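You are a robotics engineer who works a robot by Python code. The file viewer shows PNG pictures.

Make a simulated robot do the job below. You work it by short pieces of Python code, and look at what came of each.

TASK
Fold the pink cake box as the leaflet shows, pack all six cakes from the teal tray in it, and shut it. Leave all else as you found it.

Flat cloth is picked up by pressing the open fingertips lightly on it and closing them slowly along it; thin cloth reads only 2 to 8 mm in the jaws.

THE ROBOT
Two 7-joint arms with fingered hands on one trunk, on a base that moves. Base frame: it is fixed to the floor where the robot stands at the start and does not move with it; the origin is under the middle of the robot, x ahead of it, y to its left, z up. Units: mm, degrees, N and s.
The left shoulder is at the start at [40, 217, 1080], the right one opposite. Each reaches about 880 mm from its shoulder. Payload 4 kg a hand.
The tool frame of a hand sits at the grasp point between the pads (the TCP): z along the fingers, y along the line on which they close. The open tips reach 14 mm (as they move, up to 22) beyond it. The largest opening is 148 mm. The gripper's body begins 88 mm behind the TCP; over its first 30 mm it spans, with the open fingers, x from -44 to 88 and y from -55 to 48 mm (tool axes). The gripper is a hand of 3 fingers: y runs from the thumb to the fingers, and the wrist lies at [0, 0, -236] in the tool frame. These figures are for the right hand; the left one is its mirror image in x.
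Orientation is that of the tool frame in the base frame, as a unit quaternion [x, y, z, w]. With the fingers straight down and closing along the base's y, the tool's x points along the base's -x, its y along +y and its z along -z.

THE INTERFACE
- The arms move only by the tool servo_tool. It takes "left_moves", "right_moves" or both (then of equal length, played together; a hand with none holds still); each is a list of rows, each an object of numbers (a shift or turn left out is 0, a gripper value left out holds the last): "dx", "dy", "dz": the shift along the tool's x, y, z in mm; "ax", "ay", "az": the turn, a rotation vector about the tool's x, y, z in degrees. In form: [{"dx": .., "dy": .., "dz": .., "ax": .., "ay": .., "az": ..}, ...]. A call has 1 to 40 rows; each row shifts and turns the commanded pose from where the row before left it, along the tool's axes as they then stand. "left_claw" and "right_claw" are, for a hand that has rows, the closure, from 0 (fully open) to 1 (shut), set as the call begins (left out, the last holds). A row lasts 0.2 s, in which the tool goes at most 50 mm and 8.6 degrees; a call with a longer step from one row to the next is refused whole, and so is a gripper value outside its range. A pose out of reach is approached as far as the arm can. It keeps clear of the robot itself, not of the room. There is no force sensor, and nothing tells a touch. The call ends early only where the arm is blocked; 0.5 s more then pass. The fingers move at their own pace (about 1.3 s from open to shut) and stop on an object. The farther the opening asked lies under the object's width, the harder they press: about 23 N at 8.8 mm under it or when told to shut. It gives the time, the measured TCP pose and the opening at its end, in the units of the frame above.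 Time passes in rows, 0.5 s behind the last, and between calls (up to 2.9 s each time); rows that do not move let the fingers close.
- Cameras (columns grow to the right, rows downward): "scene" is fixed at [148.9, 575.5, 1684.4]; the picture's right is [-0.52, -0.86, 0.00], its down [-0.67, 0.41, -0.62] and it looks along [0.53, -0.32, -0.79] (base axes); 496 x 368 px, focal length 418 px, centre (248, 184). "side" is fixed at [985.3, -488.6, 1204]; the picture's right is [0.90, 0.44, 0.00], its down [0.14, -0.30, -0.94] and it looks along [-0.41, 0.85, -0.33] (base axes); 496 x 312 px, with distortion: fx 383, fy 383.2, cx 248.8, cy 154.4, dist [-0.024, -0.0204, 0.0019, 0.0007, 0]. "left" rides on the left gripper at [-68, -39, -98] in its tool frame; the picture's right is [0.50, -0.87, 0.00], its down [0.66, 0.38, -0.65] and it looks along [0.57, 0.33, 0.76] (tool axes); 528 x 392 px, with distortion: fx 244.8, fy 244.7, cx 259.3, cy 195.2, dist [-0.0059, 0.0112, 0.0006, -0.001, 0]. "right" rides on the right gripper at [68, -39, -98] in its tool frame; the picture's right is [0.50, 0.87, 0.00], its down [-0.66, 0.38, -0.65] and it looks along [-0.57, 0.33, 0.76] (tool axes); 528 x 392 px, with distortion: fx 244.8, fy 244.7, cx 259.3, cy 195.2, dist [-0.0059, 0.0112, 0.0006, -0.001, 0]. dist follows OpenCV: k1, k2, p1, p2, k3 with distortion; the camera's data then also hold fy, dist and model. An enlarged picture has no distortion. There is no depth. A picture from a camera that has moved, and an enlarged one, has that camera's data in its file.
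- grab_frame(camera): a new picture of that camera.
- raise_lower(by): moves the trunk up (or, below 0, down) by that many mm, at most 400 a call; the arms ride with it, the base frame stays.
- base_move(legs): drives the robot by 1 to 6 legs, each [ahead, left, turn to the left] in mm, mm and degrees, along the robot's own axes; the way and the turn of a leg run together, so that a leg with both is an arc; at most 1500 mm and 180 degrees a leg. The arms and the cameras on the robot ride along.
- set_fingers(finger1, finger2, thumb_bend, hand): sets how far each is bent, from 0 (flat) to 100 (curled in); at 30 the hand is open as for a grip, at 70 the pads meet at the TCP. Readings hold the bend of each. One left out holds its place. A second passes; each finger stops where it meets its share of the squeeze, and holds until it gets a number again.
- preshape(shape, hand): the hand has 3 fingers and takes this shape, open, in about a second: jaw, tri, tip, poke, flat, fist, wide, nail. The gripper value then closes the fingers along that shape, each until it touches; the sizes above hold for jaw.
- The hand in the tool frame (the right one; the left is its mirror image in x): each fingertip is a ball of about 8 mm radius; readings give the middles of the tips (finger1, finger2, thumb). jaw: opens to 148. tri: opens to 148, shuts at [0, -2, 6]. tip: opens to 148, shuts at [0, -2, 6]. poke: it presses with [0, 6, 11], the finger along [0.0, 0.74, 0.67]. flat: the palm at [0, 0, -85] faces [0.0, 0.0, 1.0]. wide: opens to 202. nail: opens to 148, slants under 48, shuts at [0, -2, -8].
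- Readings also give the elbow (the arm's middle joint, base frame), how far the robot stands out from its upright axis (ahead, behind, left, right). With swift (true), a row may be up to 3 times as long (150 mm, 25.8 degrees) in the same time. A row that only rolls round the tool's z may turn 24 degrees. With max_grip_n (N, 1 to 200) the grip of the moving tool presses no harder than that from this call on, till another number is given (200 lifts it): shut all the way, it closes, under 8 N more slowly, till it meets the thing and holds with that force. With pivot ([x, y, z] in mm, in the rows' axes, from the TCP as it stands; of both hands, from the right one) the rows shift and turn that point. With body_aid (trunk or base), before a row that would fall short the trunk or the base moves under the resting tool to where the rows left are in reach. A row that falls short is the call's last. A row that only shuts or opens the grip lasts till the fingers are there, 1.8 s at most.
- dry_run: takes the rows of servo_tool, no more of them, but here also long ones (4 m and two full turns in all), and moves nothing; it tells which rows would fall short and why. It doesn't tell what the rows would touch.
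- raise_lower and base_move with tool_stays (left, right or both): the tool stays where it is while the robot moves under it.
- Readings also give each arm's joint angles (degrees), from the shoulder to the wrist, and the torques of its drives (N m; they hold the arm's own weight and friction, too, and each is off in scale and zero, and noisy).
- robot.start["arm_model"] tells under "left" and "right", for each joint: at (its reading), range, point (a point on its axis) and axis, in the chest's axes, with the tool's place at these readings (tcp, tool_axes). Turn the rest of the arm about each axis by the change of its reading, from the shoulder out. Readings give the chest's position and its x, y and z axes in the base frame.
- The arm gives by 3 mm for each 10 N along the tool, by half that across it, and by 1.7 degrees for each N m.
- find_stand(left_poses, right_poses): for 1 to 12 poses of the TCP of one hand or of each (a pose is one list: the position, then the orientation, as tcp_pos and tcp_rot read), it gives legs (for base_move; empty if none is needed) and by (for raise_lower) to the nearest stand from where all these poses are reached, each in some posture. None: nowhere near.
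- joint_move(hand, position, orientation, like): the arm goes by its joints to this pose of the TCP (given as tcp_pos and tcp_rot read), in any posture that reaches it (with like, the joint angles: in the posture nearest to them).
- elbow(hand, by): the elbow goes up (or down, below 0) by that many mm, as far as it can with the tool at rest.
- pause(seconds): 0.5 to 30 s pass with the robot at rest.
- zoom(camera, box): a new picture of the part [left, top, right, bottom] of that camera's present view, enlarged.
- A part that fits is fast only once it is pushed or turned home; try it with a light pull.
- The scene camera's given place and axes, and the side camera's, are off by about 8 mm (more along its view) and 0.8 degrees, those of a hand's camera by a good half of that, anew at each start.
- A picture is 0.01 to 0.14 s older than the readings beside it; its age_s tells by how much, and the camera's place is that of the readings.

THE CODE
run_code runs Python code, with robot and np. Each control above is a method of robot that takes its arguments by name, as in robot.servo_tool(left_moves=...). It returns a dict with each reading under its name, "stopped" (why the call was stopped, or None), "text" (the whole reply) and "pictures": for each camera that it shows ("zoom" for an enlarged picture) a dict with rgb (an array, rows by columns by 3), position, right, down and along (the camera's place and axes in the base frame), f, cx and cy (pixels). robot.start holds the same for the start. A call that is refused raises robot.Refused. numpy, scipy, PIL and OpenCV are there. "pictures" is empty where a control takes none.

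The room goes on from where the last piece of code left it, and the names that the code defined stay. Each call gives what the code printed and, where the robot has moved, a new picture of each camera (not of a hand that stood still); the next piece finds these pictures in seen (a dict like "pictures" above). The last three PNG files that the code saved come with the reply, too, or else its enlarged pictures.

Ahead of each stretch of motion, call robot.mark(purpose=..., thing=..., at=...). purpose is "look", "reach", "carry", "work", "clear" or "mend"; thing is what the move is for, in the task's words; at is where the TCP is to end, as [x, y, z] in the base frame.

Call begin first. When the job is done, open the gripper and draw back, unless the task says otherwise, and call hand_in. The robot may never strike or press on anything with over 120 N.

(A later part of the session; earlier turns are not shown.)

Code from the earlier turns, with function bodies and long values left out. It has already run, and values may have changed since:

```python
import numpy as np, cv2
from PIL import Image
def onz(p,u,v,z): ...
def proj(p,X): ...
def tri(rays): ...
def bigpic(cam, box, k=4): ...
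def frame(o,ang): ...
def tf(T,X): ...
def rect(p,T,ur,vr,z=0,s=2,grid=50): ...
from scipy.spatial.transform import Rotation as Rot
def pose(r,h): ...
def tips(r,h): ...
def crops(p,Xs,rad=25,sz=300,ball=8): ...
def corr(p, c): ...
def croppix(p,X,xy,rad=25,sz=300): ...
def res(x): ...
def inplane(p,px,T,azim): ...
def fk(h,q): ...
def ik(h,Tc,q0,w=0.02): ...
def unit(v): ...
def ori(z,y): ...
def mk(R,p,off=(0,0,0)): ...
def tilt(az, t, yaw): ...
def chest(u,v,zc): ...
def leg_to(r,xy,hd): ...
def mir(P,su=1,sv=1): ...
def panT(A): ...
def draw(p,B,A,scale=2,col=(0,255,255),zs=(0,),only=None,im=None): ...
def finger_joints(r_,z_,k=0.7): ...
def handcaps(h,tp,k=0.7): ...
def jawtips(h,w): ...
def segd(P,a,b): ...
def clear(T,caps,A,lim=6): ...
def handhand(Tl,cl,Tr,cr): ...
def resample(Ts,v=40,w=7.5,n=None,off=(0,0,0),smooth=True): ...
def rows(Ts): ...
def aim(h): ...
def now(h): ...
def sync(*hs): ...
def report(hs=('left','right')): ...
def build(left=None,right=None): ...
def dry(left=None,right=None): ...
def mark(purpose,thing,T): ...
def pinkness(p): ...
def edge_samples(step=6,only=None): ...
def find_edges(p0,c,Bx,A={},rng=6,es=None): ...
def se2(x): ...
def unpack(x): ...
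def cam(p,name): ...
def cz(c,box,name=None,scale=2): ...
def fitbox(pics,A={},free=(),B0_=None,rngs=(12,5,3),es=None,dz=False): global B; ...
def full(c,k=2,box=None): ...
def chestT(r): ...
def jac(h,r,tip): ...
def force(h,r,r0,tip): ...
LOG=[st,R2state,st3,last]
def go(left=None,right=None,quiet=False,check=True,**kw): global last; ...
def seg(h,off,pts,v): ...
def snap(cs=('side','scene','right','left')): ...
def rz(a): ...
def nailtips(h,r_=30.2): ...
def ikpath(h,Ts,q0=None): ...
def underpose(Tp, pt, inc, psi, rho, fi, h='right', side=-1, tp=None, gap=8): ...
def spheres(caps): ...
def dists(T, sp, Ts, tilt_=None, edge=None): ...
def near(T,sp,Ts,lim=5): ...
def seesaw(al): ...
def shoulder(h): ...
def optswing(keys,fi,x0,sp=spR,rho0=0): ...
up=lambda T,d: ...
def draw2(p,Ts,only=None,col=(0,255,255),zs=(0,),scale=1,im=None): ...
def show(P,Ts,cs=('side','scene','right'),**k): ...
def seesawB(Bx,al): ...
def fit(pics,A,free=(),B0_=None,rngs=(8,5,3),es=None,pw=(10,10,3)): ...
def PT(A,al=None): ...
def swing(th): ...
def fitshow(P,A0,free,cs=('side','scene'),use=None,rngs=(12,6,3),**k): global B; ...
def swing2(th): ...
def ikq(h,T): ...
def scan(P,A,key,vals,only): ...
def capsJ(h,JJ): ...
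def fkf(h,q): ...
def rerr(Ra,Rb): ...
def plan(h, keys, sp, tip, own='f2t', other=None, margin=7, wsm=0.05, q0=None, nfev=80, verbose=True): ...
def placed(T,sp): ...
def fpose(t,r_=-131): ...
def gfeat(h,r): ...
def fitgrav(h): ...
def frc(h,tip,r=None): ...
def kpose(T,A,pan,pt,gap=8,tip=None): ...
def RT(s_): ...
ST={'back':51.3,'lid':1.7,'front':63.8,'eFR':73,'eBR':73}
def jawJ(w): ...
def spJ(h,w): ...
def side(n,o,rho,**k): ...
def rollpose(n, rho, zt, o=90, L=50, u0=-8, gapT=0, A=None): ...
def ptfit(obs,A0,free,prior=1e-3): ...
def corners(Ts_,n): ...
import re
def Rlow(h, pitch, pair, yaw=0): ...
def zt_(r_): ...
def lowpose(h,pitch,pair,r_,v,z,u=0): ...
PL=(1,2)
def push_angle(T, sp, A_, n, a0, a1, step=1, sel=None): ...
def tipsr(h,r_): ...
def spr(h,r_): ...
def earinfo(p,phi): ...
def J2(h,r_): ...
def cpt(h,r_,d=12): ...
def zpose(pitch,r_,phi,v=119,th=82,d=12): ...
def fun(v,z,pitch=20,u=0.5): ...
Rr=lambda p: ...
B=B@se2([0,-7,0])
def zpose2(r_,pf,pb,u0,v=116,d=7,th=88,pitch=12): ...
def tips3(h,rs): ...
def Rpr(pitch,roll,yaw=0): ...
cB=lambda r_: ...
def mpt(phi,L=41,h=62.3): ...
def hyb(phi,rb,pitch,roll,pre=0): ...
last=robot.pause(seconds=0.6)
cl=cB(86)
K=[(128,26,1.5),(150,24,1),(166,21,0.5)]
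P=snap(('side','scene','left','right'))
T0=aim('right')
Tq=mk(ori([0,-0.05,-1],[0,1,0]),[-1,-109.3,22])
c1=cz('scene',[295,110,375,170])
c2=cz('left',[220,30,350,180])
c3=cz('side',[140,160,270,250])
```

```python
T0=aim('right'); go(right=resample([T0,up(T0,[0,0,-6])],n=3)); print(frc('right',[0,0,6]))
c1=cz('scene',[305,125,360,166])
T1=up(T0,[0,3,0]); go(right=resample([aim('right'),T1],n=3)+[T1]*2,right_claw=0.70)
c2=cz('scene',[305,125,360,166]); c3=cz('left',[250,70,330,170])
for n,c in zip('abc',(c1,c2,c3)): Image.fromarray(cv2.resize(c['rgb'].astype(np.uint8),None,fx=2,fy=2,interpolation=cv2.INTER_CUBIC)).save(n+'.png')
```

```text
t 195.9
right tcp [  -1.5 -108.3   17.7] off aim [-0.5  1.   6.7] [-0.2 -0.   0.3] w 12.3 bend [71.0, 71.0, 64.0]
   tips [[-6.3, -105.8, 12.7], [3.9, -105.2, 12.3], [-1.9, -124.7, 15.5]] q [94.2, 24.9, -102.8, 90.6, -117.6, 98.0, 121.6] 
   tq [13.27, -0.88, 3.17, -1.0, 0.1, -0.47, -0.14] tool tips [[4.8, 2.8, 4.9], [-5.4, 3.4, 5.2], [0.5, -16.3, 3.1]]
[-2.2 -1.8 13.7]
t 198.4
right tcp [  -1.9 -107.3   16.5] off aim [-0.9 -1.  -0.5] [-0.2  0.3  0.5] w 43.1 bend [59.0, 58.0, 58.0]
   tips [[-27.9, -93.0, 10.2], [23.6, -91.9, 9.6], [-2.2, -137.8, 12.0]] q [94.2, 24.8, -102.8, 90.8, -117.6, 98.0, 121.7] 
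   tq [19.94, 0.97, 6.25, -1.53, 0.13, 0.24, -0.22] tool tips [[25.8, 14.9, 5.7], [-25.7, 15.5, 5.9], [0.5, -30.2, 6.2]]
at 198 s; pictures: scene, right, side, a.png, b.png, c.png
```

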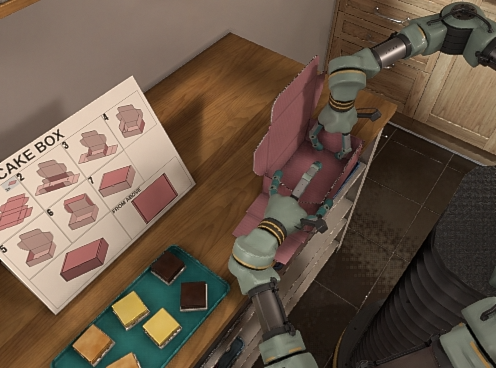

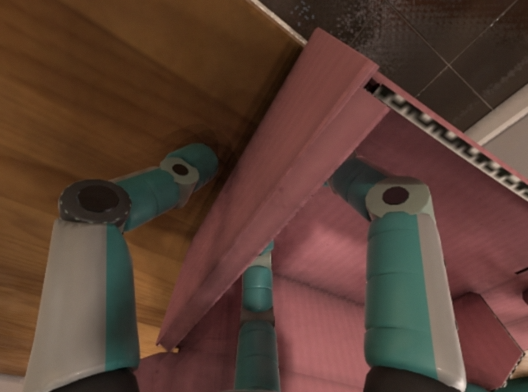

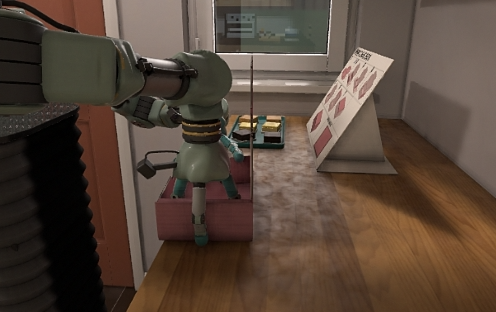

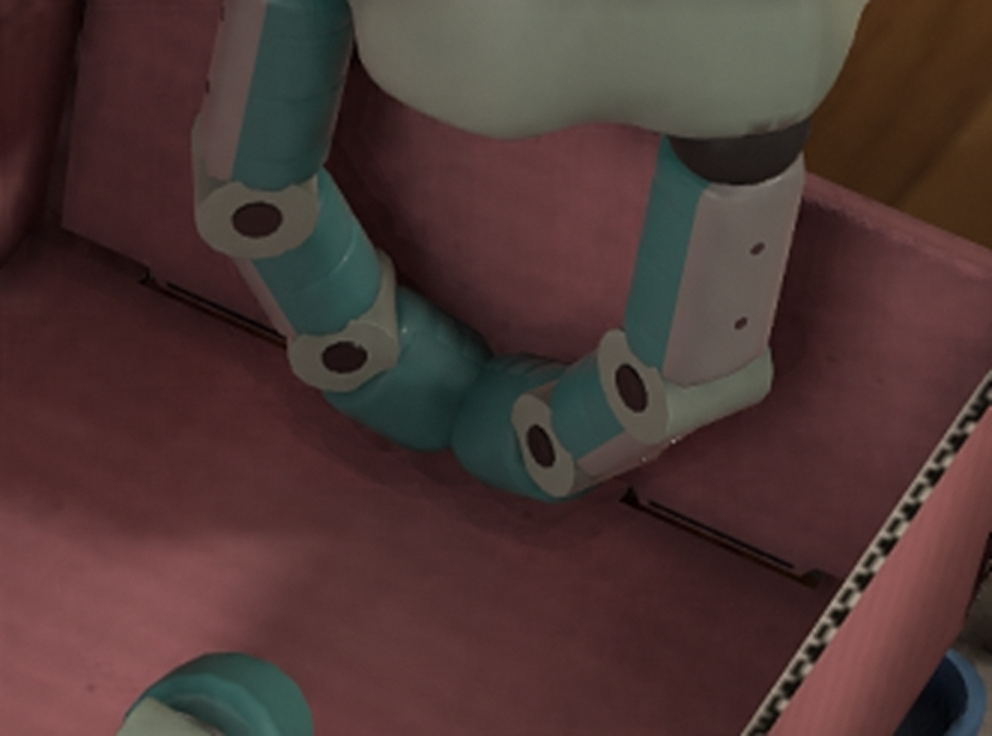

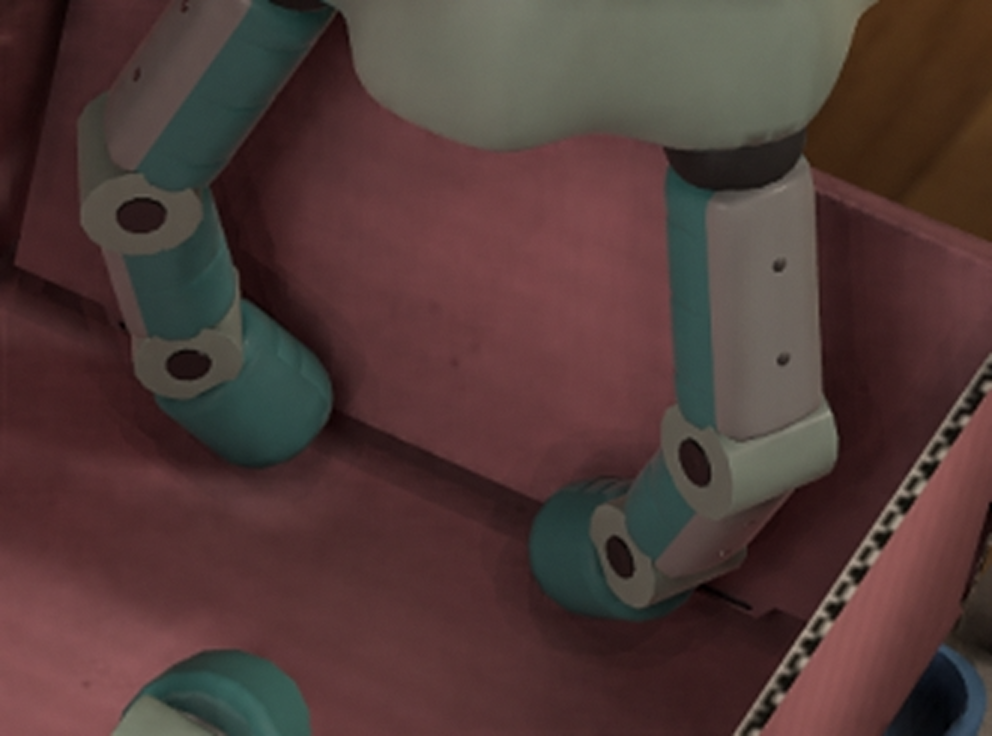

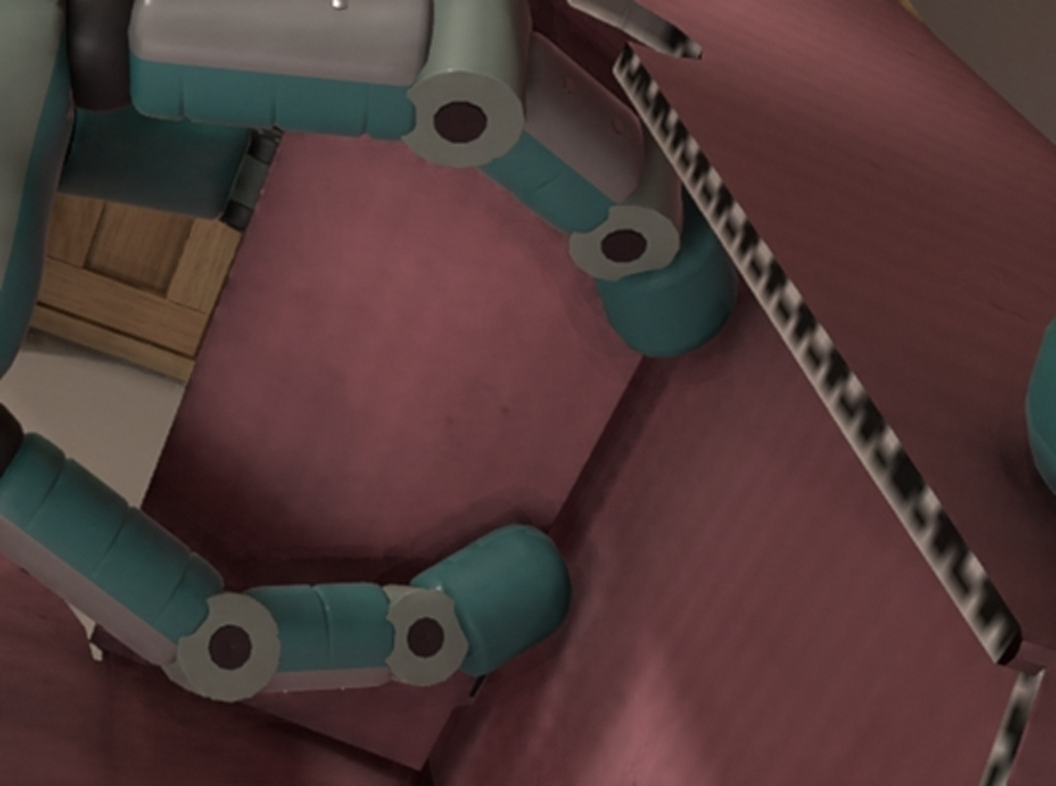

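```python
P=snap(('side','scene'))
A=fitshow(P,side('R',90,170,front=91,back=89.5,eBL=97),['front','back','iR','eFL','eBL'],cs=('side','scene'),use=('side','scene'),rngs=(8,5,3))
ST.update(front=86,back=86,eFR=90,eBR=90,oR=90,sR=90,iR=90)
sp0=spJ('left',0); t0=jawtips('left',0); print(t0)
TRq=mk(ori([0,-0.03,-1],[0,1,0]),[15,-109.3,20]); othR=placed(TRq,spJ('right',14))
def clear2(T,sp,oth): X=tf(T,sp[0]); d=np.linalg.norm(X[:,None]-oth[0][None],axis=2)-oth[1][None]-sp[1][:,None]; i,j=np.unravel_index(d.argmin(),d.shape); return round(float(d.min()),1),str(sp[2][i])
def Rlean(h,az,t,pair):
    return rz(az-(90 if h=='left' else -90))@Rlow(h,90-t,pair)
for az in (100,115,130):
  for t in (35,45):
    R=Rlean('left',az,t,PL); k=1+np.argmin((R@t0[1:].T)[1])
    T=mk(R,[-54,-112,76],t0[k]); print(az,t,k,clear2(T,sp0,othR),near(T,sp0,panT(ST),5),ikpath('left',resample([aim('left'),T],v=60,w=15))[-1])
```

```text
box on table [-93.2  11.7] 3.72 [(15, 1.78), (104, 0.42)] {'back': 89.4, 'lid': 1.3, 'front': 92.6, 'eFR': 89, 'eBR': 89, 'eFL': 67.9, 'eBL': 96.9, 'oR': 90, 'sR': 85.0, 'iR': 82.8}
[[-6.93  4.    6.  ]
 [ 6.93  4.    6.  ]
 [ 0.   -8.    6.  ]]
100 35 2 (-12.9, 'f1m') {('f1t', 'eFR'): 3.6, ('f2t', 'eFR'): 2.9, ('f1t', 'oR'): 2.2, ('f2t', 'oR'): 1.0, ('f1t', 'sR'): 0.0, ('f2t', 'sR'): -0.0, ('f1t', 'iR'): 0.0, ('f2t', 'iR'): 0.2} [ 126.   -5. -144.  100.   10.   10.  170.    0.]
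100 45 2 (-12.1, 'f1m') {('f1t', 'eFR'): 3.6, ('f2t', 'eFR'): 2.9, ('f1t', 'oR'): 2.2, ('f2t', 'oR'): 1.0, ('f1t', 'sR'): 0.0, ('f2t', 'sR'): -0.0, ('f1t', 'iR'): 0.0, ('f2t', 'iR'): 0.2} [ 118.    5. -136.  105.    5.   -1.  170.    0.]
115 35 2 (-5.2, 'f1m') {('f2t', 'eFR'): 2.9, ('f1t', 'oR'): 4.6, ('f2t', 'oR'): 1.0, ('f1t', 'sR'): 0.8, ('f2t', 'sR'): -0.0, ('f1t', 'iR'): 0.8, ('f2t', 'iR'): 0.2} [ 129.   -8. -144.  106.   34.   -4.  170.    0.]
115 45 2 (-5.0, 'f1m') {('f2t', 'eFR'): 2.9, ('f1t', 'oR'): 4.6, ('f2t', 'oR'): 1.0, ('f1t', 'sR'): 0.8, ('f2m', 'sR'): 4.4, ('f2t', 'sR'): -0.0, ('f1t', 'iR'): 0.8, ('f2m', 'iR'): 4.4, ('f2t', 'iR'): 0.2} [ 119.    4. -134.  112.   29.  -22.  170.    0.]
130 35 2 (0.3, 'f0p') {('f2t', 'eFR'): 2.9, ('f2t', 'oR'): 1.0, ('f1t', 'sR'): 2.2, ('f2t', 'sR'): -0.0, ('f1t', 'iR'): 2.2, ('f2t', 'iR'): 0.2} [ 129.   -9. -139.  109.   57.  -21.  170.    0.]
130 45 2 (2.1, 'f1m') {('f2t', 'eFR'): 2.9, ('f2t', 'oR'): 1.0, ('f1t', 'sR'): 2.2, ('f2m', 'sR'): 3.2, ('f2t', 'sR'): -0.0, ('f1t', 'iR'): 2.2, ('f2m', 'iR'): 3.2, ('f2t', 'iR'): 0.2} [ 112.    6. -122.  117.   52.  -50.  170.    0.]
at 198 s; pictures: a.png, b.png
```

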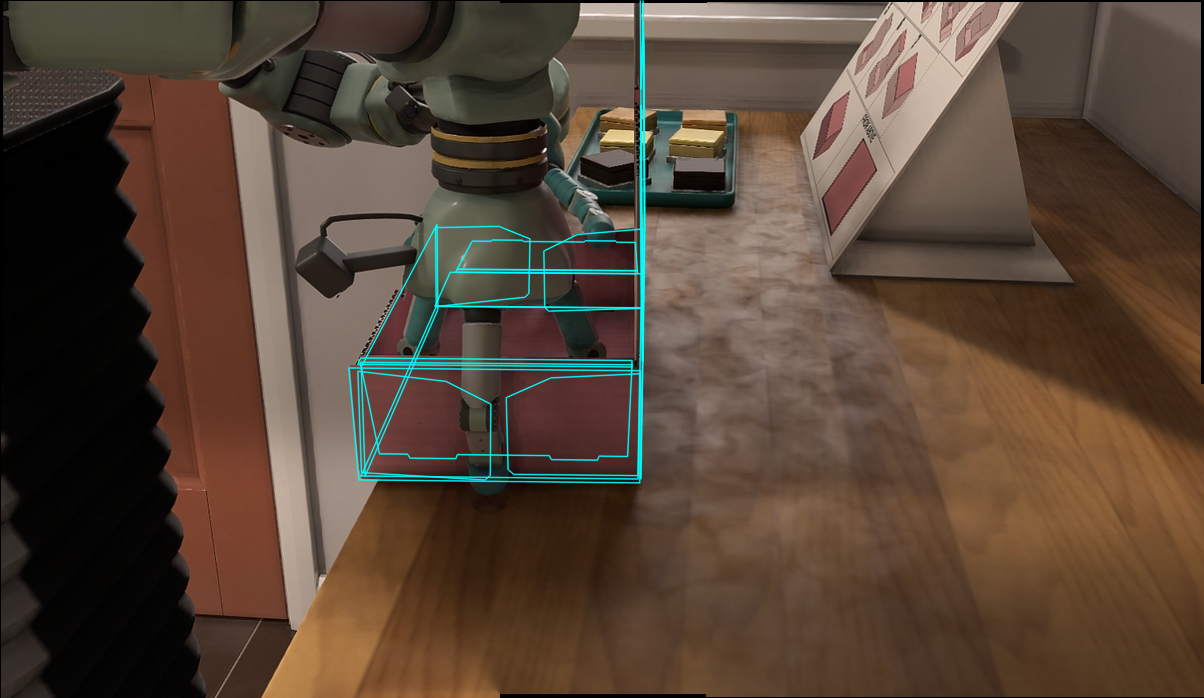

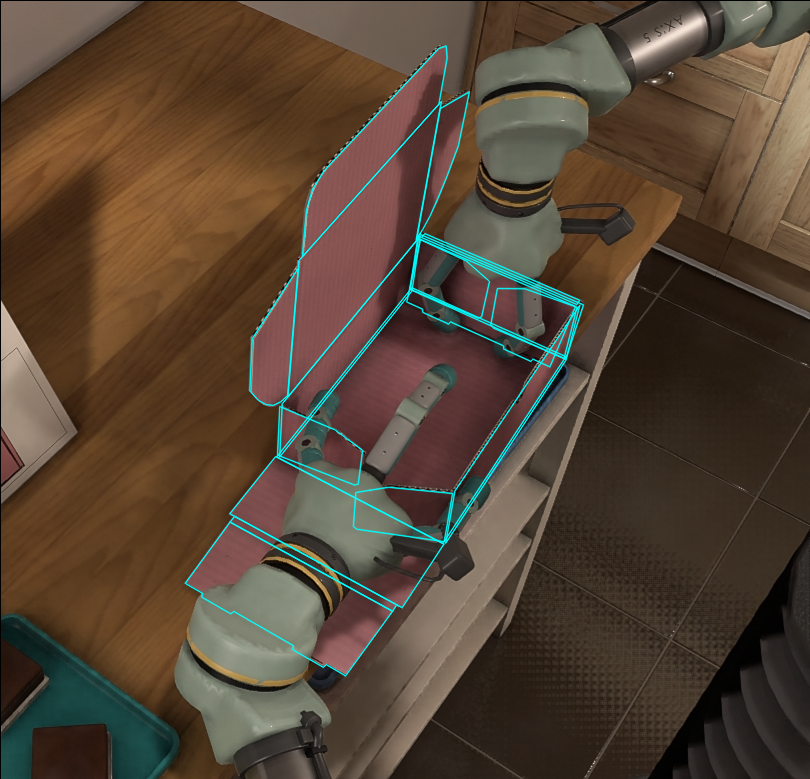

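```python
ST.update(front=90,back=89.5)
def sp3(h,rs): return spheres(handcaps(h,tips3(h,rs),0.55))
def Xpose(h,tau,rot,up_,zp,r_=16,dv=0,yaw=0):
    # pinch (thumb outside, finger 1 inside) at (up_, wall, zp); wrist leans to the robot by tau; rot=30 puts finger 2 over the wall
    sg=-1 if h=='right' else 1
    R=rz(yaw)@Rot.from_euler('y',-tau,degrees=True).as_matrix()@rz(sg*rot)@ori([0,0,-1],[0,-sg,0])
    t=tipsr(h,r_); return mk(R,[up_,sg*(113.6+dv),zp],(t[0]+t[2])/2)
TsB=panT(ST)
for tau,rot,up_,zp,rc in [(0,0,-16,32,88),(14,0,-16,32,88),(28,4,-16,32,88),(28,20,-16,32,88),(28,30,-16,32,88),(28,30,-16,32,76),(32,30,-14,32,88),(32,30,-14,32,72),(32,30,-12,28,80)]:
    T=Xpose('right',tau,rot,up_,zp); print(tau,rot,tf(T,tips3('right',[16,rc,16])).round(0).tolist(),{k:v for k,v in near(T,sp3('right',[16,rc,16]),TsB,7).items() if k[0] not in('f0t','f2t')})
print(ikpath('right',[Xpose('right',t,r,-16,32) for t,r in [(0,0),(14,0),(28,4),(28,30)]]))
```

```text
0 0 [[-23.0, -102.0, 32.0], [67.0, -66.0, 36.0], [-9.0, -126.0, 32.0]] {('f1m', 'back'): 3.8, ('f1t', 'back'): -0.3, ('f0m', 'iR'): 4.0}
14 0 [[-23.0, -102.0, 30.0], [64.0, -66.0, 56.0], [-9.0, -126.0, 34.0]] {('f0p', 'front'): 5.5, ('f0m', 'front'): 6.5, ('f1t', 'back'): 3.3, ('f1t', 'lid'): 6.9, ('f0m', 'iR'): 4.0}
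28 4 [[-21.0, -101.0, 29.0], [58.0, -72.0, 76.0], [-11.0, -126.0, 35.0]] {('f0p', 'front'): -4.0, ('f0m', 'front'): 0.8, ('f0m', 'iR'): 5.3}
28 20 [[-18.0, -100.0, 31.0], [66.0, -97.0, 80.0], [-14.0, -127.0, 33.0]] {('f0p', 'front'): 4.8, ('f1t', 'lid'): 1.2, ('f1t', 'dR'): 4.5}
28 30 [[-16.0, -100.0, 32.0], [67.0, -114.0, 80.0], [-16.0, -127.0, 32.0]] {('f1t', 'lid'): 2.6, ('f1t', 'dR'): -0.1, ('f1t', 'oR'): 4.8, ('f1t', 'sR'): 4.5, ('f1t', 'iR'): 4.9}
28 30 [[-16.0, -100.0, 32.0], [58.0, -114.0, 71.0], [-16.0, -127.0, 32.0]] {('f1t', 'eBR'): -0.7, ('f1t', 'oR'): -3.8, ('f1t', 'sR'): -4.6, ('f1t', 'iR'): -3.4}
32 30 [[-14.0, -100.0, 32.0], [65.0, -114.0, 86.0], [-14.0, -127.0, 32.0]] {('f1t', 'lid'): 3.8, ('f1t', 'dR'): 1.4}
32 30 [[-14.0, -100.0, 32.0], [54.0, -114.0, 74.0], [-14.0, -127.0, 32.0]] {('f1t', 'eBR'): 2.7, ('f1t', 'oR'): -1.1, ('f1t', 'sR'): -1.6, ('f1t', 'iR'): -0.8}
32 30 [[-12.0, -100.0, 28.0], [63.0, -114.0, 75.0], [-12.0, -127.0, 28.0]] {('f1t', 'back'): 6.9, ('f1t', 'lid'): 6.3, ('f1t', 'eBR'): 2.3, ('f1t', 'dR'): 4.3, ('f1t', 'oR'): -0.9, ('f1t', 'sR'): -1.4, ('f1t', 'iR'): -0.6}
[[  95.   27. -101.   92. -116.   98.  121.    0.]
 [  94.   32.  -99.  108. -130.   93.  136.    0.]
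 [  92.   35. -100.  120. -150.   94.  152.    0.]
 [  84.   36.  -90.  120. -155.  102.  170.    0.]]
at 198 s; pictures: none, as the robot has not moved
```

```python
sync('right')
XK=[(0,0),(13,5),(23,13),(27,22),(27,30)]
XP=[Xpose('right',t,r,-17,34,dv=0.7) for t,r in XK]
for T in XP: print(tf(T,tips3('right',[16,88,16]))[1].round(0),{k:v for k,v in near(T,sp3('right',[16,88,16]),TsB,5).items() if k[0] not in('f0t','f2t')})
pth=resample([aim('right')]+XP,v=10,w=5)
paths,N=build(None,pth); d=robot.dry_run(right_moves=rows(paths['right'])); print(N,d['text'])
print(ikpath('right',pth)[-1])
```

```text
[ 66. -66.  38.] {('f1m', 'back'): 4.9, ('f1t', 'back'): 0.7, ('f0m', 'iR'): 3.3}
[ 67. -74.  57.] {('f1t', 'back'): 0.1, ('f1t', 'lid'): 3.4, ('f0m', 'iR'): 4.9}
[ 66. -86.  73.] {('f0p', 'front'): 4.8, ('f1t', 'back'): 3.4, ('f1t', 'lid'): 1.0}
[  66. -101.   81.] {('f1t', 'lid'): 0.9, ('f1t', 'dR'): 2.1}
[  67. -114.   81.] {('f1t', 'lid'): 3.2, ('f1t', 'dR'): 0.1}
13 every row is in reach
right fingertips at the last pose, as now bent (base frame): [[650.0, -10.0, 895.0], [697.0, -17.0, 915.0], [671.0, -58.0, 895.0]]
[  86.   36.  -91.  119. -153.  102.  170.    0.]
at 198 s; pictures: scene, side
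```

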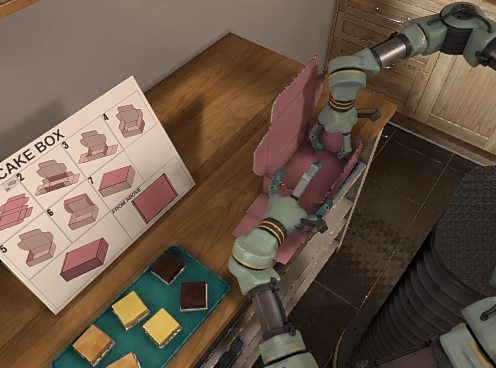

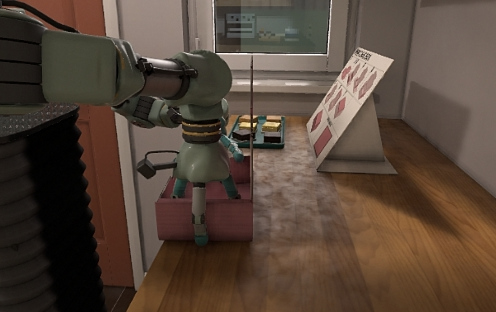

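```python
T0=aim('right'); R0=XP[0][:3,:3]; print(XP[0][:3,3])
mark('work','cake box: press the right inner wall out and its top down',XP[-1])
go(right=resample([T0,mk(R0,[-5,-99.5,25]),mk(R0,[-9,-100,39]),XP[0]],v=7),quiet=True)
last=robot.set_fingers(finger1=65,thumb_bend=65,finger2=28,hand='right'); LOG.append(last)
last=robot.pause(seconds=0.5); LOG.append(last); report(['right']); print(frc('right',[0,0,6]))
P=snap(('side','scene'))
A=fitshow(P,side('R',90,178),['front','back'],cs=('side','scene'),use=('side','scene'),rngs=(8,5,3))
```

```text
[ -10.07 -110.3    40.  ]
right tcp [ -10.4 -109.8   40.4] off aim [-0.3  0.5  0.4] [-0.1 -0.1 -0.3] w 16.3 bend [63.0, 35.0, 65.0]
   tips [[-27.7, -99.6, 32.3], [52.0, -72.6, 33.7], [-10.7, -126.2, 35.8]] q [95.8, 27.7, -100.5, 93.7, -115.7, 98.6, 121.9] 
   tq [19.97, -1.08, 7.26, -0.77, 0.39, -0.45, -0.19] tool tips [[17.4, 10.2, 8.1], [-62.2, 37.6, 6.7], [0.3, -16.4, 4.7]]
[-1.3 -2.8 -0.5]
box on table [-92.5  12.1] 3.89 [(18, 0.37), (111, 0.47)] {'back': 89.4, 'lid': 1.3, 'front': 92.4, 'eFR': 90, 'eBR': 90, 'eFL': 71, 'eBL': 90, 'oR': 90, 'sR': 89.0, 'iR': 89.0}
at 202 s; pictures: scene, right, side, a.png, b.png
```

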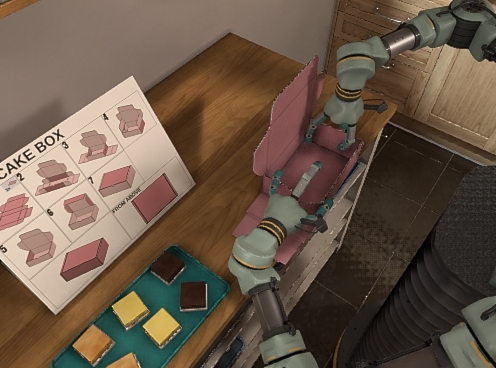

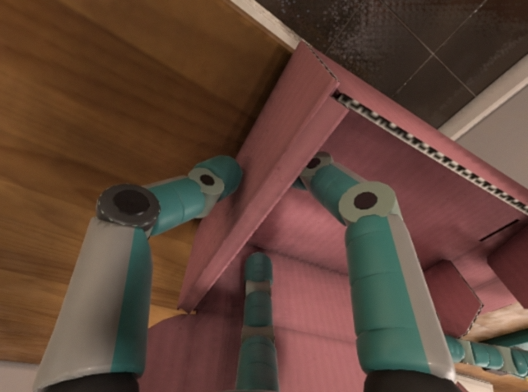

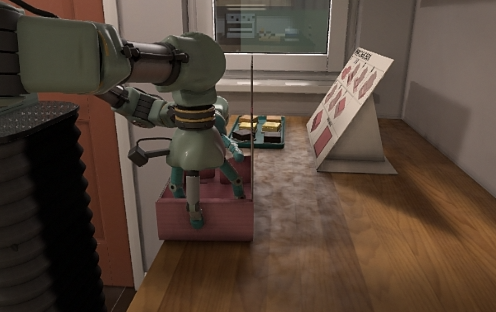

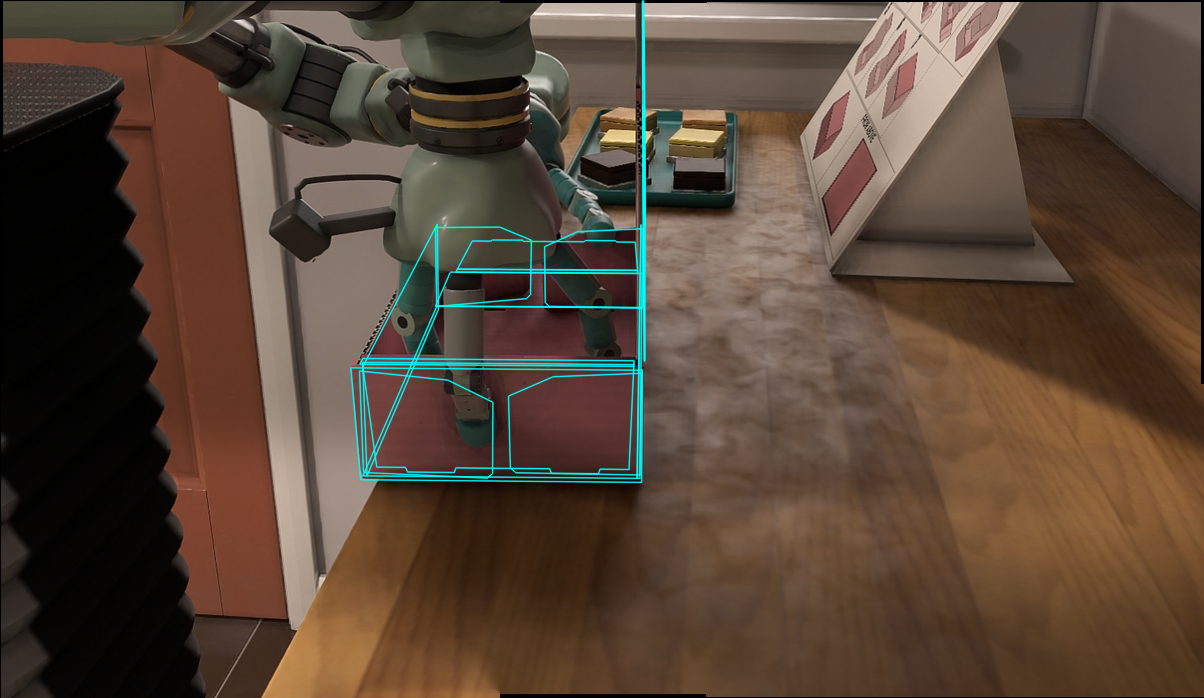

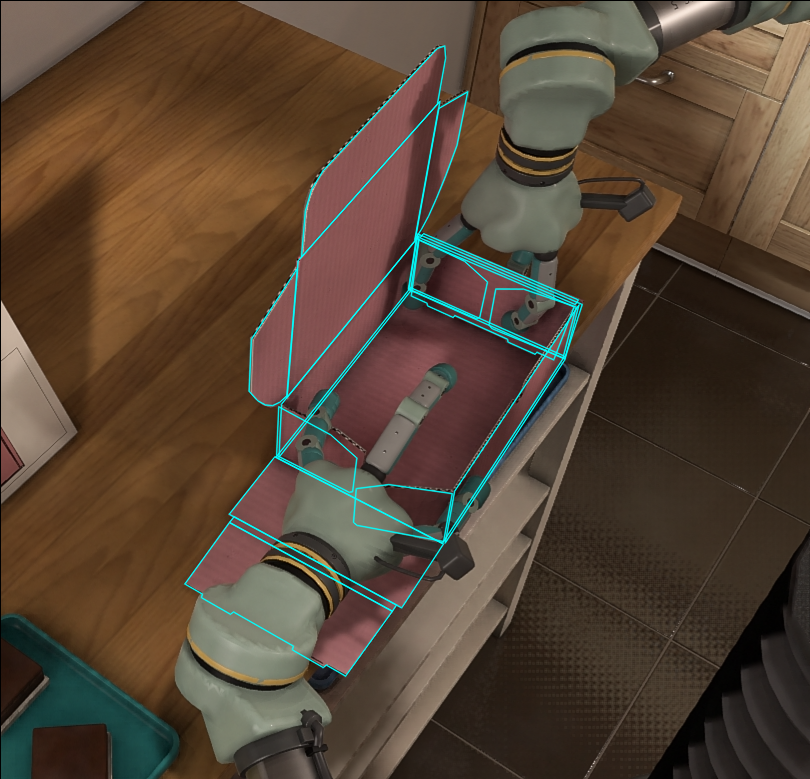

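```python
XP=[Xpose('right',t,r,-18,34,dv=0.5) for t,r in [(0,0),(13,5),(24,13),(28,22),(28,30)]]
piv=(tipsr('right',16)[0]+tipsr('right',16)[2])/2
go(right=resample([aim('right')]+XP[1:3],v=10,w=5,off=piv),quiet=True)
t2=tf(now('right'),last['right_fingertips']); print(t2.round(1),last['right_bend'])
assert t2[1,2]>69
go(right=resample([aim('right')]+XP[3:],v=10,w=5,off=piv)); print(frc('right',[0,0,6]))
P=snap(('side','scene','right'))
A=fitshow(P,side('R',90,178),['front','back'],cs=('side','scene','right'),use=('side','scene'),rngs=(8,5,3)); report(['right'])
```

```text
[[ -21.8 -101.3   28.2]
 [  53.7  -90.2   63.3]
 [ -13.9 -128.3   34.6]] [64.0, 35.0, 65.0]
Traceback (most recent call last):
  File "code135", line 5, in <module>
    assert t2[1,2]>69
           ^^^^^^^^^^
AssertionError
at 204 s; pictures: scene, right, side
```

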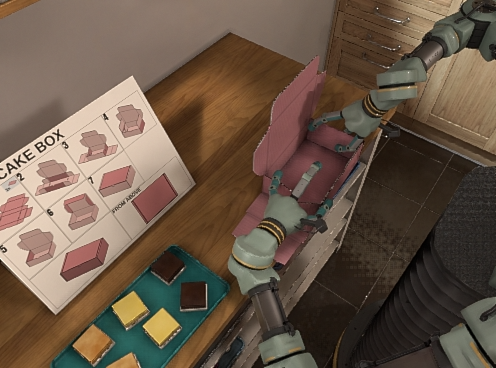

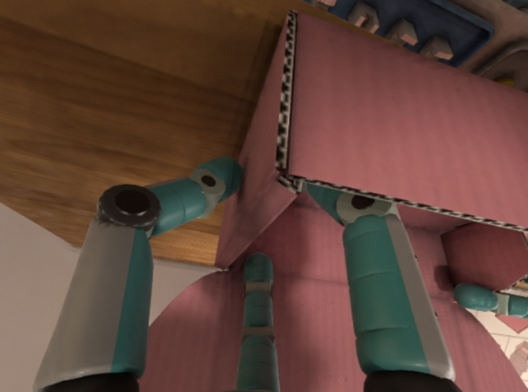

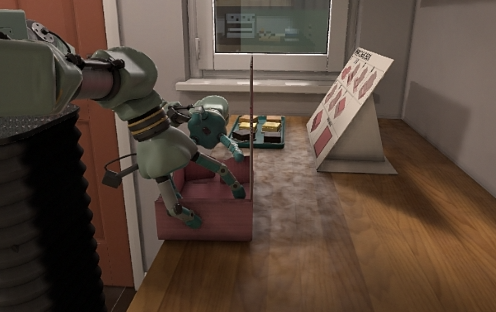

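```python
last=robot.set_fingers(finger2=22,hand='right'); LOG.append(last); print(last['right_bend'],tf(now('right'),last['right_fingertips']).round(1).tolist())
last=robot.pause(seconds=0.5); LOG.append(last); report(['right']); print(frc('right',[0,0,6]))
```

```text
[67.0, 21.0, 64.0] [[-18.1, -104.7, 32.3], [68.1, -85.6, 78.6], [-13.9, -129.2, 35.8]]
right tcp [ -13.3 -112.7   42.1] off aim [ 0.1 -0.9 -0.5] [ 0.1 -0.2  0.2] w 10.3 bend [67.0, 21.0, 64.0]
   tips [[-18.0, -104.5, 32.4], [68.0, -85.1, 79.0], [-15.4, -128.6, 35.6]] q [94.3, 34.8, -100.6, 118.0, -142.7, 92.3, 159.2] 
   tq [18.23, -0.42, 7.41, -0.9, -0.37, -0.57, 0.05] tool tips [[9.9, 6.1, 7.0], [-80.9, 46.8, -0.1], [0.9, -16.5, 5.0]]
[-1.8 -1.3 -1. ]
at 206 s; pictures: scene, right, side
```

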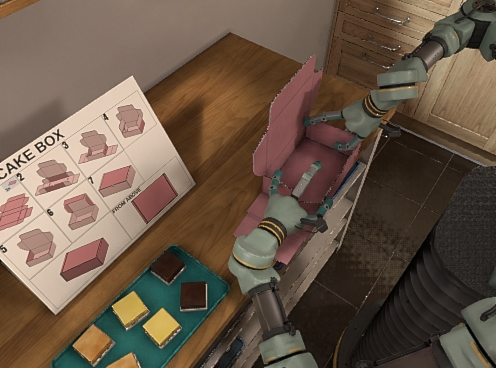

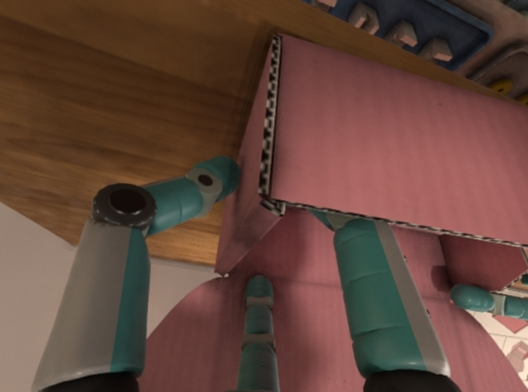

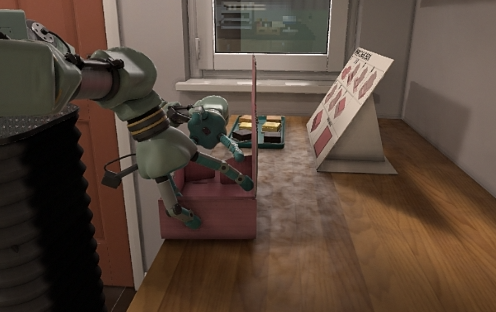

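```python
P=snap(('side','scene','right'))
B=B@se2([4,0,1.5])
A=fitshow(P,side('R',90,180),['front','back','eFL','eBL'],cs=('side','scene','right'),use=('side','scene'),rngs=(14,8,5,3)); report(); print(frc('left',cl))
```

```text
box on table [-89.5  10.9] 5.15 [(55, 1.39), (101, 0.77)] {'back': 89.2, 'lid': 1.3, 'front': 92.5, 'eFR': 90, 'eBR': 90, 'eFL': 67.1, 'eBL': 97.0, 'oR': 90, 'sR': 90.0, 'iR': 90.0}
left tcp [-35.4  97.7  90.2] off aim [ 1.  -1.8  4.5] [ 0.1 -1.3 -0.1] w 86.7 bend [46.0, 30.0, 36.0]
   tips [[-41.7, 89.2, 142.5], [43.1, 91.8, 66.3], [-86.8, 92.4, 51.8]] q [36.7, 43.2, -40.2, 97.7, -63.9, 62.4, 140.9] 
   tq [8.51, 7.79, 3.1, 0.8, -0.58, 0.4, 0.65] tool tips [[-45.6, 27.1, 5.8], [66.5, 48.2, 5.3], [-0.8, -63.8, 8.7]]
right tcp [ -18.7 -110.9   42.1] off aim [ 0.1 -0.9 -0.5] [ 0.1 -0.3  0.2] w 10.3 bend [67.0, 21.0, 64.0]
   tips [[-23.3, -102.7, 32.4], [63.2, -85.1, 79.0], [-21.2, -126.8, 35.6]] q [94.3, 34.8, -100.6, 118.0, -142.7, 92.3, 159.2] 
   tq [18.23, -0.42, 7.41, -0.9, -0.37, -0.57, 0.05] tool tips [[9.9, 6.1, 7.0], [-80.9, 46.8, -0.1], [0.9, -16.5, 5.0]]
[ 0.  -0.6  8.1]
at 206 s; pictures: a.png, b.png, c.png
```

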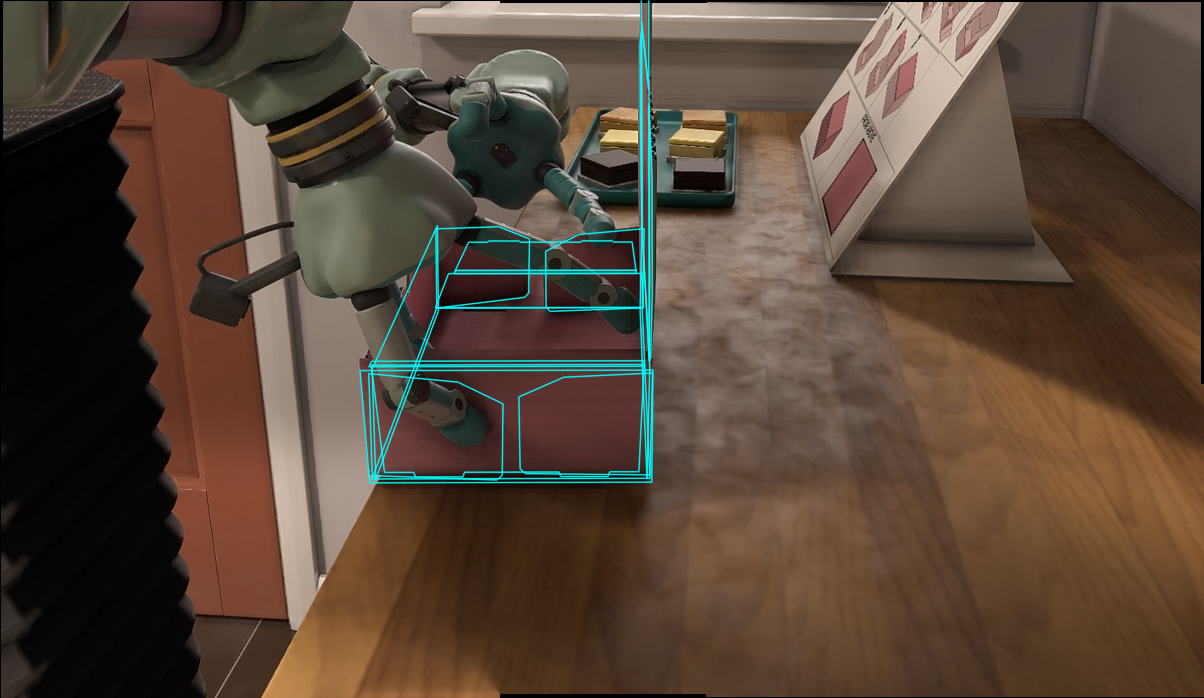

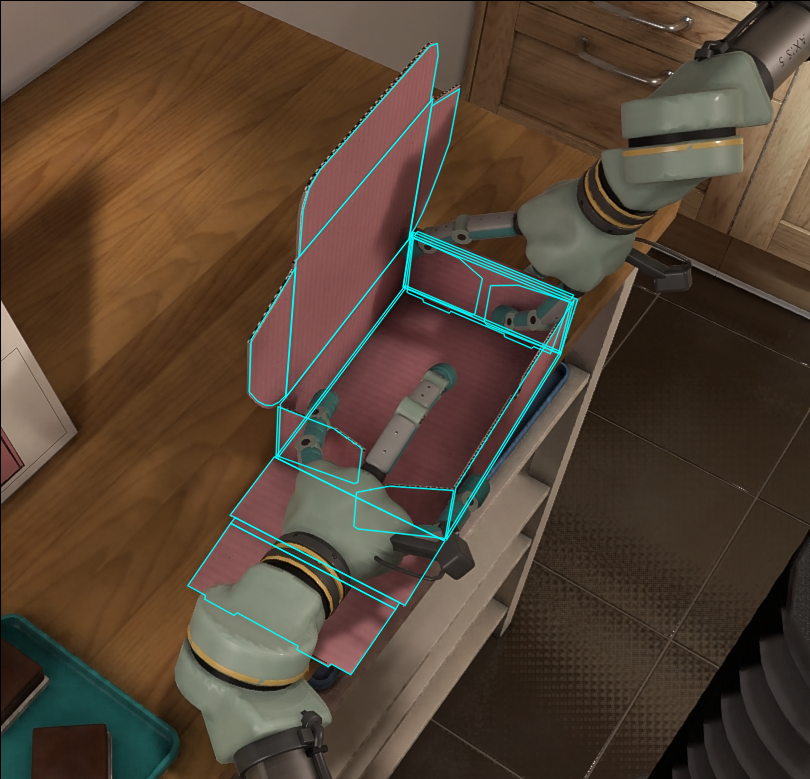

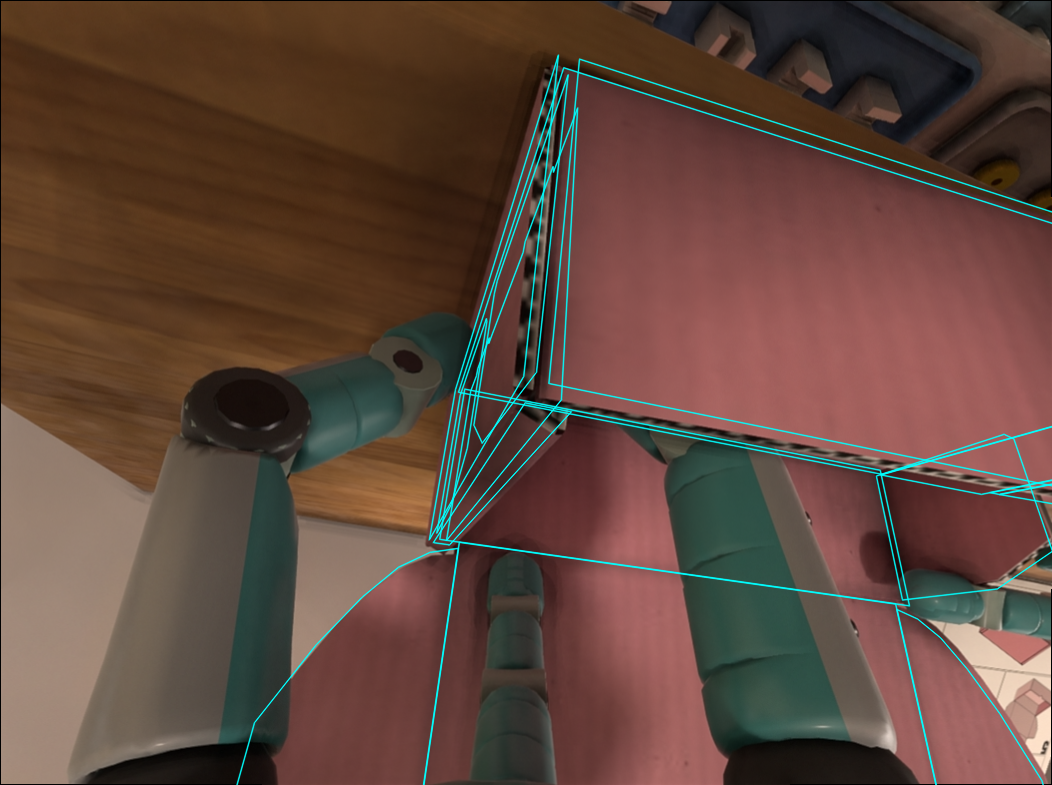

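```python
tr=np.array(last['right_fingertips']); spc=spheres(handcaps('right',tr,0.55)); pv=(tr[0]+tr[2])/2
print(tf(now('right'),pv), near(now('right'),spc,TsB,7))
def Xp(h,tau,rot,p,off,yaw=0): T=Xpose(h,tau,rot,0,0,yaw=yaw); return mk(T[:3,:3],p,off)
for tau,rot,p in [(24,22,[-21,-114.3,32]),(24,30,[-21,-114.3,31]),(25,28,[-20,-114.3,31])]:
    T=Xp('right',tau,rot,p,pv); print(tf(T,tr).round(1).tolist(),{k:v for k,v in near(T,spc,TsB,7).items() if k[0] not in('f0t','f2t')})
```

```text
[ -22.21 -114.71   33.99] {('f0p', 'front'): 1.3, ('f0m', 'front'): 3.7, ('f1t', 'lid'): 3.9, ('f0t', 'eFR'): 1.6, ('f2t', 'eFR'): 3.5, ('f0t', 'oR'): 4.1, ('f2t', 'oR'): 1.0, ('f0m', 'iR'): 5.1, ('f0t', 'iR'): -2.4}
[[-20.5, -102.1, 31.1], [67.4, -98.4, 78.0], [-21.5, -126.5, 32.9]] {('f0p', 'front'): 6.6, ('f1t', 'back'): 5.9, ('f1t', 'lid'): -0.3, ('f1t', 'dR'): 2.4, ('f1t', 'sR'): 6.9, ('f0m', 'iR'): 6.9, ('f1t', 'iR'): 6.9}
[[-19.0, -102.3, 30.8], [68.5, -112.4, 77.5], [-23.0, -126.3, 31.2]] {('f1t', 'back'): 4.8, ('f1t', 'lid'): 0.9, ('f1t', 'eBR'): 5.2, ('f1t', 'dR'): -1.4, ('f1t', 'oR'): 2.4, ('f1t', 'sR'): 1.7, ('f1t', 'iR'): 2.0}
[[-18.4, -102.2, 30.7], [68.6, -108.9, 79.0], [-21.6, -126.4, 31.3]] {('f1t', 'back'): 6.0, ('f1t', 'lid'): -1.0, ('f1t', 'dR'): -1.5, ('f1t', 'oR'): 5.2, ('f1t', 'sR'): 3.2, ('f1t', 'iR'): 3.2}
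at 206 s; pictures: none, as the robot has not moved
```

```python
Ta=Xp('right',26,21,[-22.5,-114.3,32.5],pv); Tb=Xp('right',26,30,[-22.5,-114.3,31],pv)
print(tf(Tb,tr).round(1).tolist())
go(right=resample([aim('right'),Ta,Tb],v=8,w=4.5,off=pv)); print(frc('right',[0,0,6]))
c3=cz('right',[130,130,330,330]); c1=cz('scene',[300,108,372,162]); c2=cz('side',[150,150,270,250])
for n,c in zip('abc',(c1,c2,c3)): Image.fromarray(cv2.resize(c['rgb'].astype(np.uint8),None,fx=2,fy=2,interpolation=cv2.INTER_CUBIC)).save(n+'.png')
```

```text
[[-20.5, -102.3, 30.9], [65.4, -112.4, 80.6], [-24.5, -126.3, 31.1]]
t 207.0
right tcp [ -18.7 -113.3   39.6] off aim [-0.1 -0.8  0. ] [ 0.2 -0.5  0.2] w 10.6 bend [66.0, 17.0, 64.0]
   tips [[-22.9, -101.7, 30.1], [67.4, -112.5, 85.7], [-24.5, -127.1, 31.1]] q [89.3, 36.4, -96.0, 119.9, -149.1, 95.8, 173.2] 
   tq [16.87, 0.35, 7.64, -0.41, -0.19, -0.27, 0.15] tool tips [[12.7, 6.0, 6.7], [-84.2, 49.4, -2.8], [0.9, -16.5, 5.0]]
[-0.7 -0.3 -0.9]
at 207 s; pictures: scene, right, side, a.png, b.png, c.png
```

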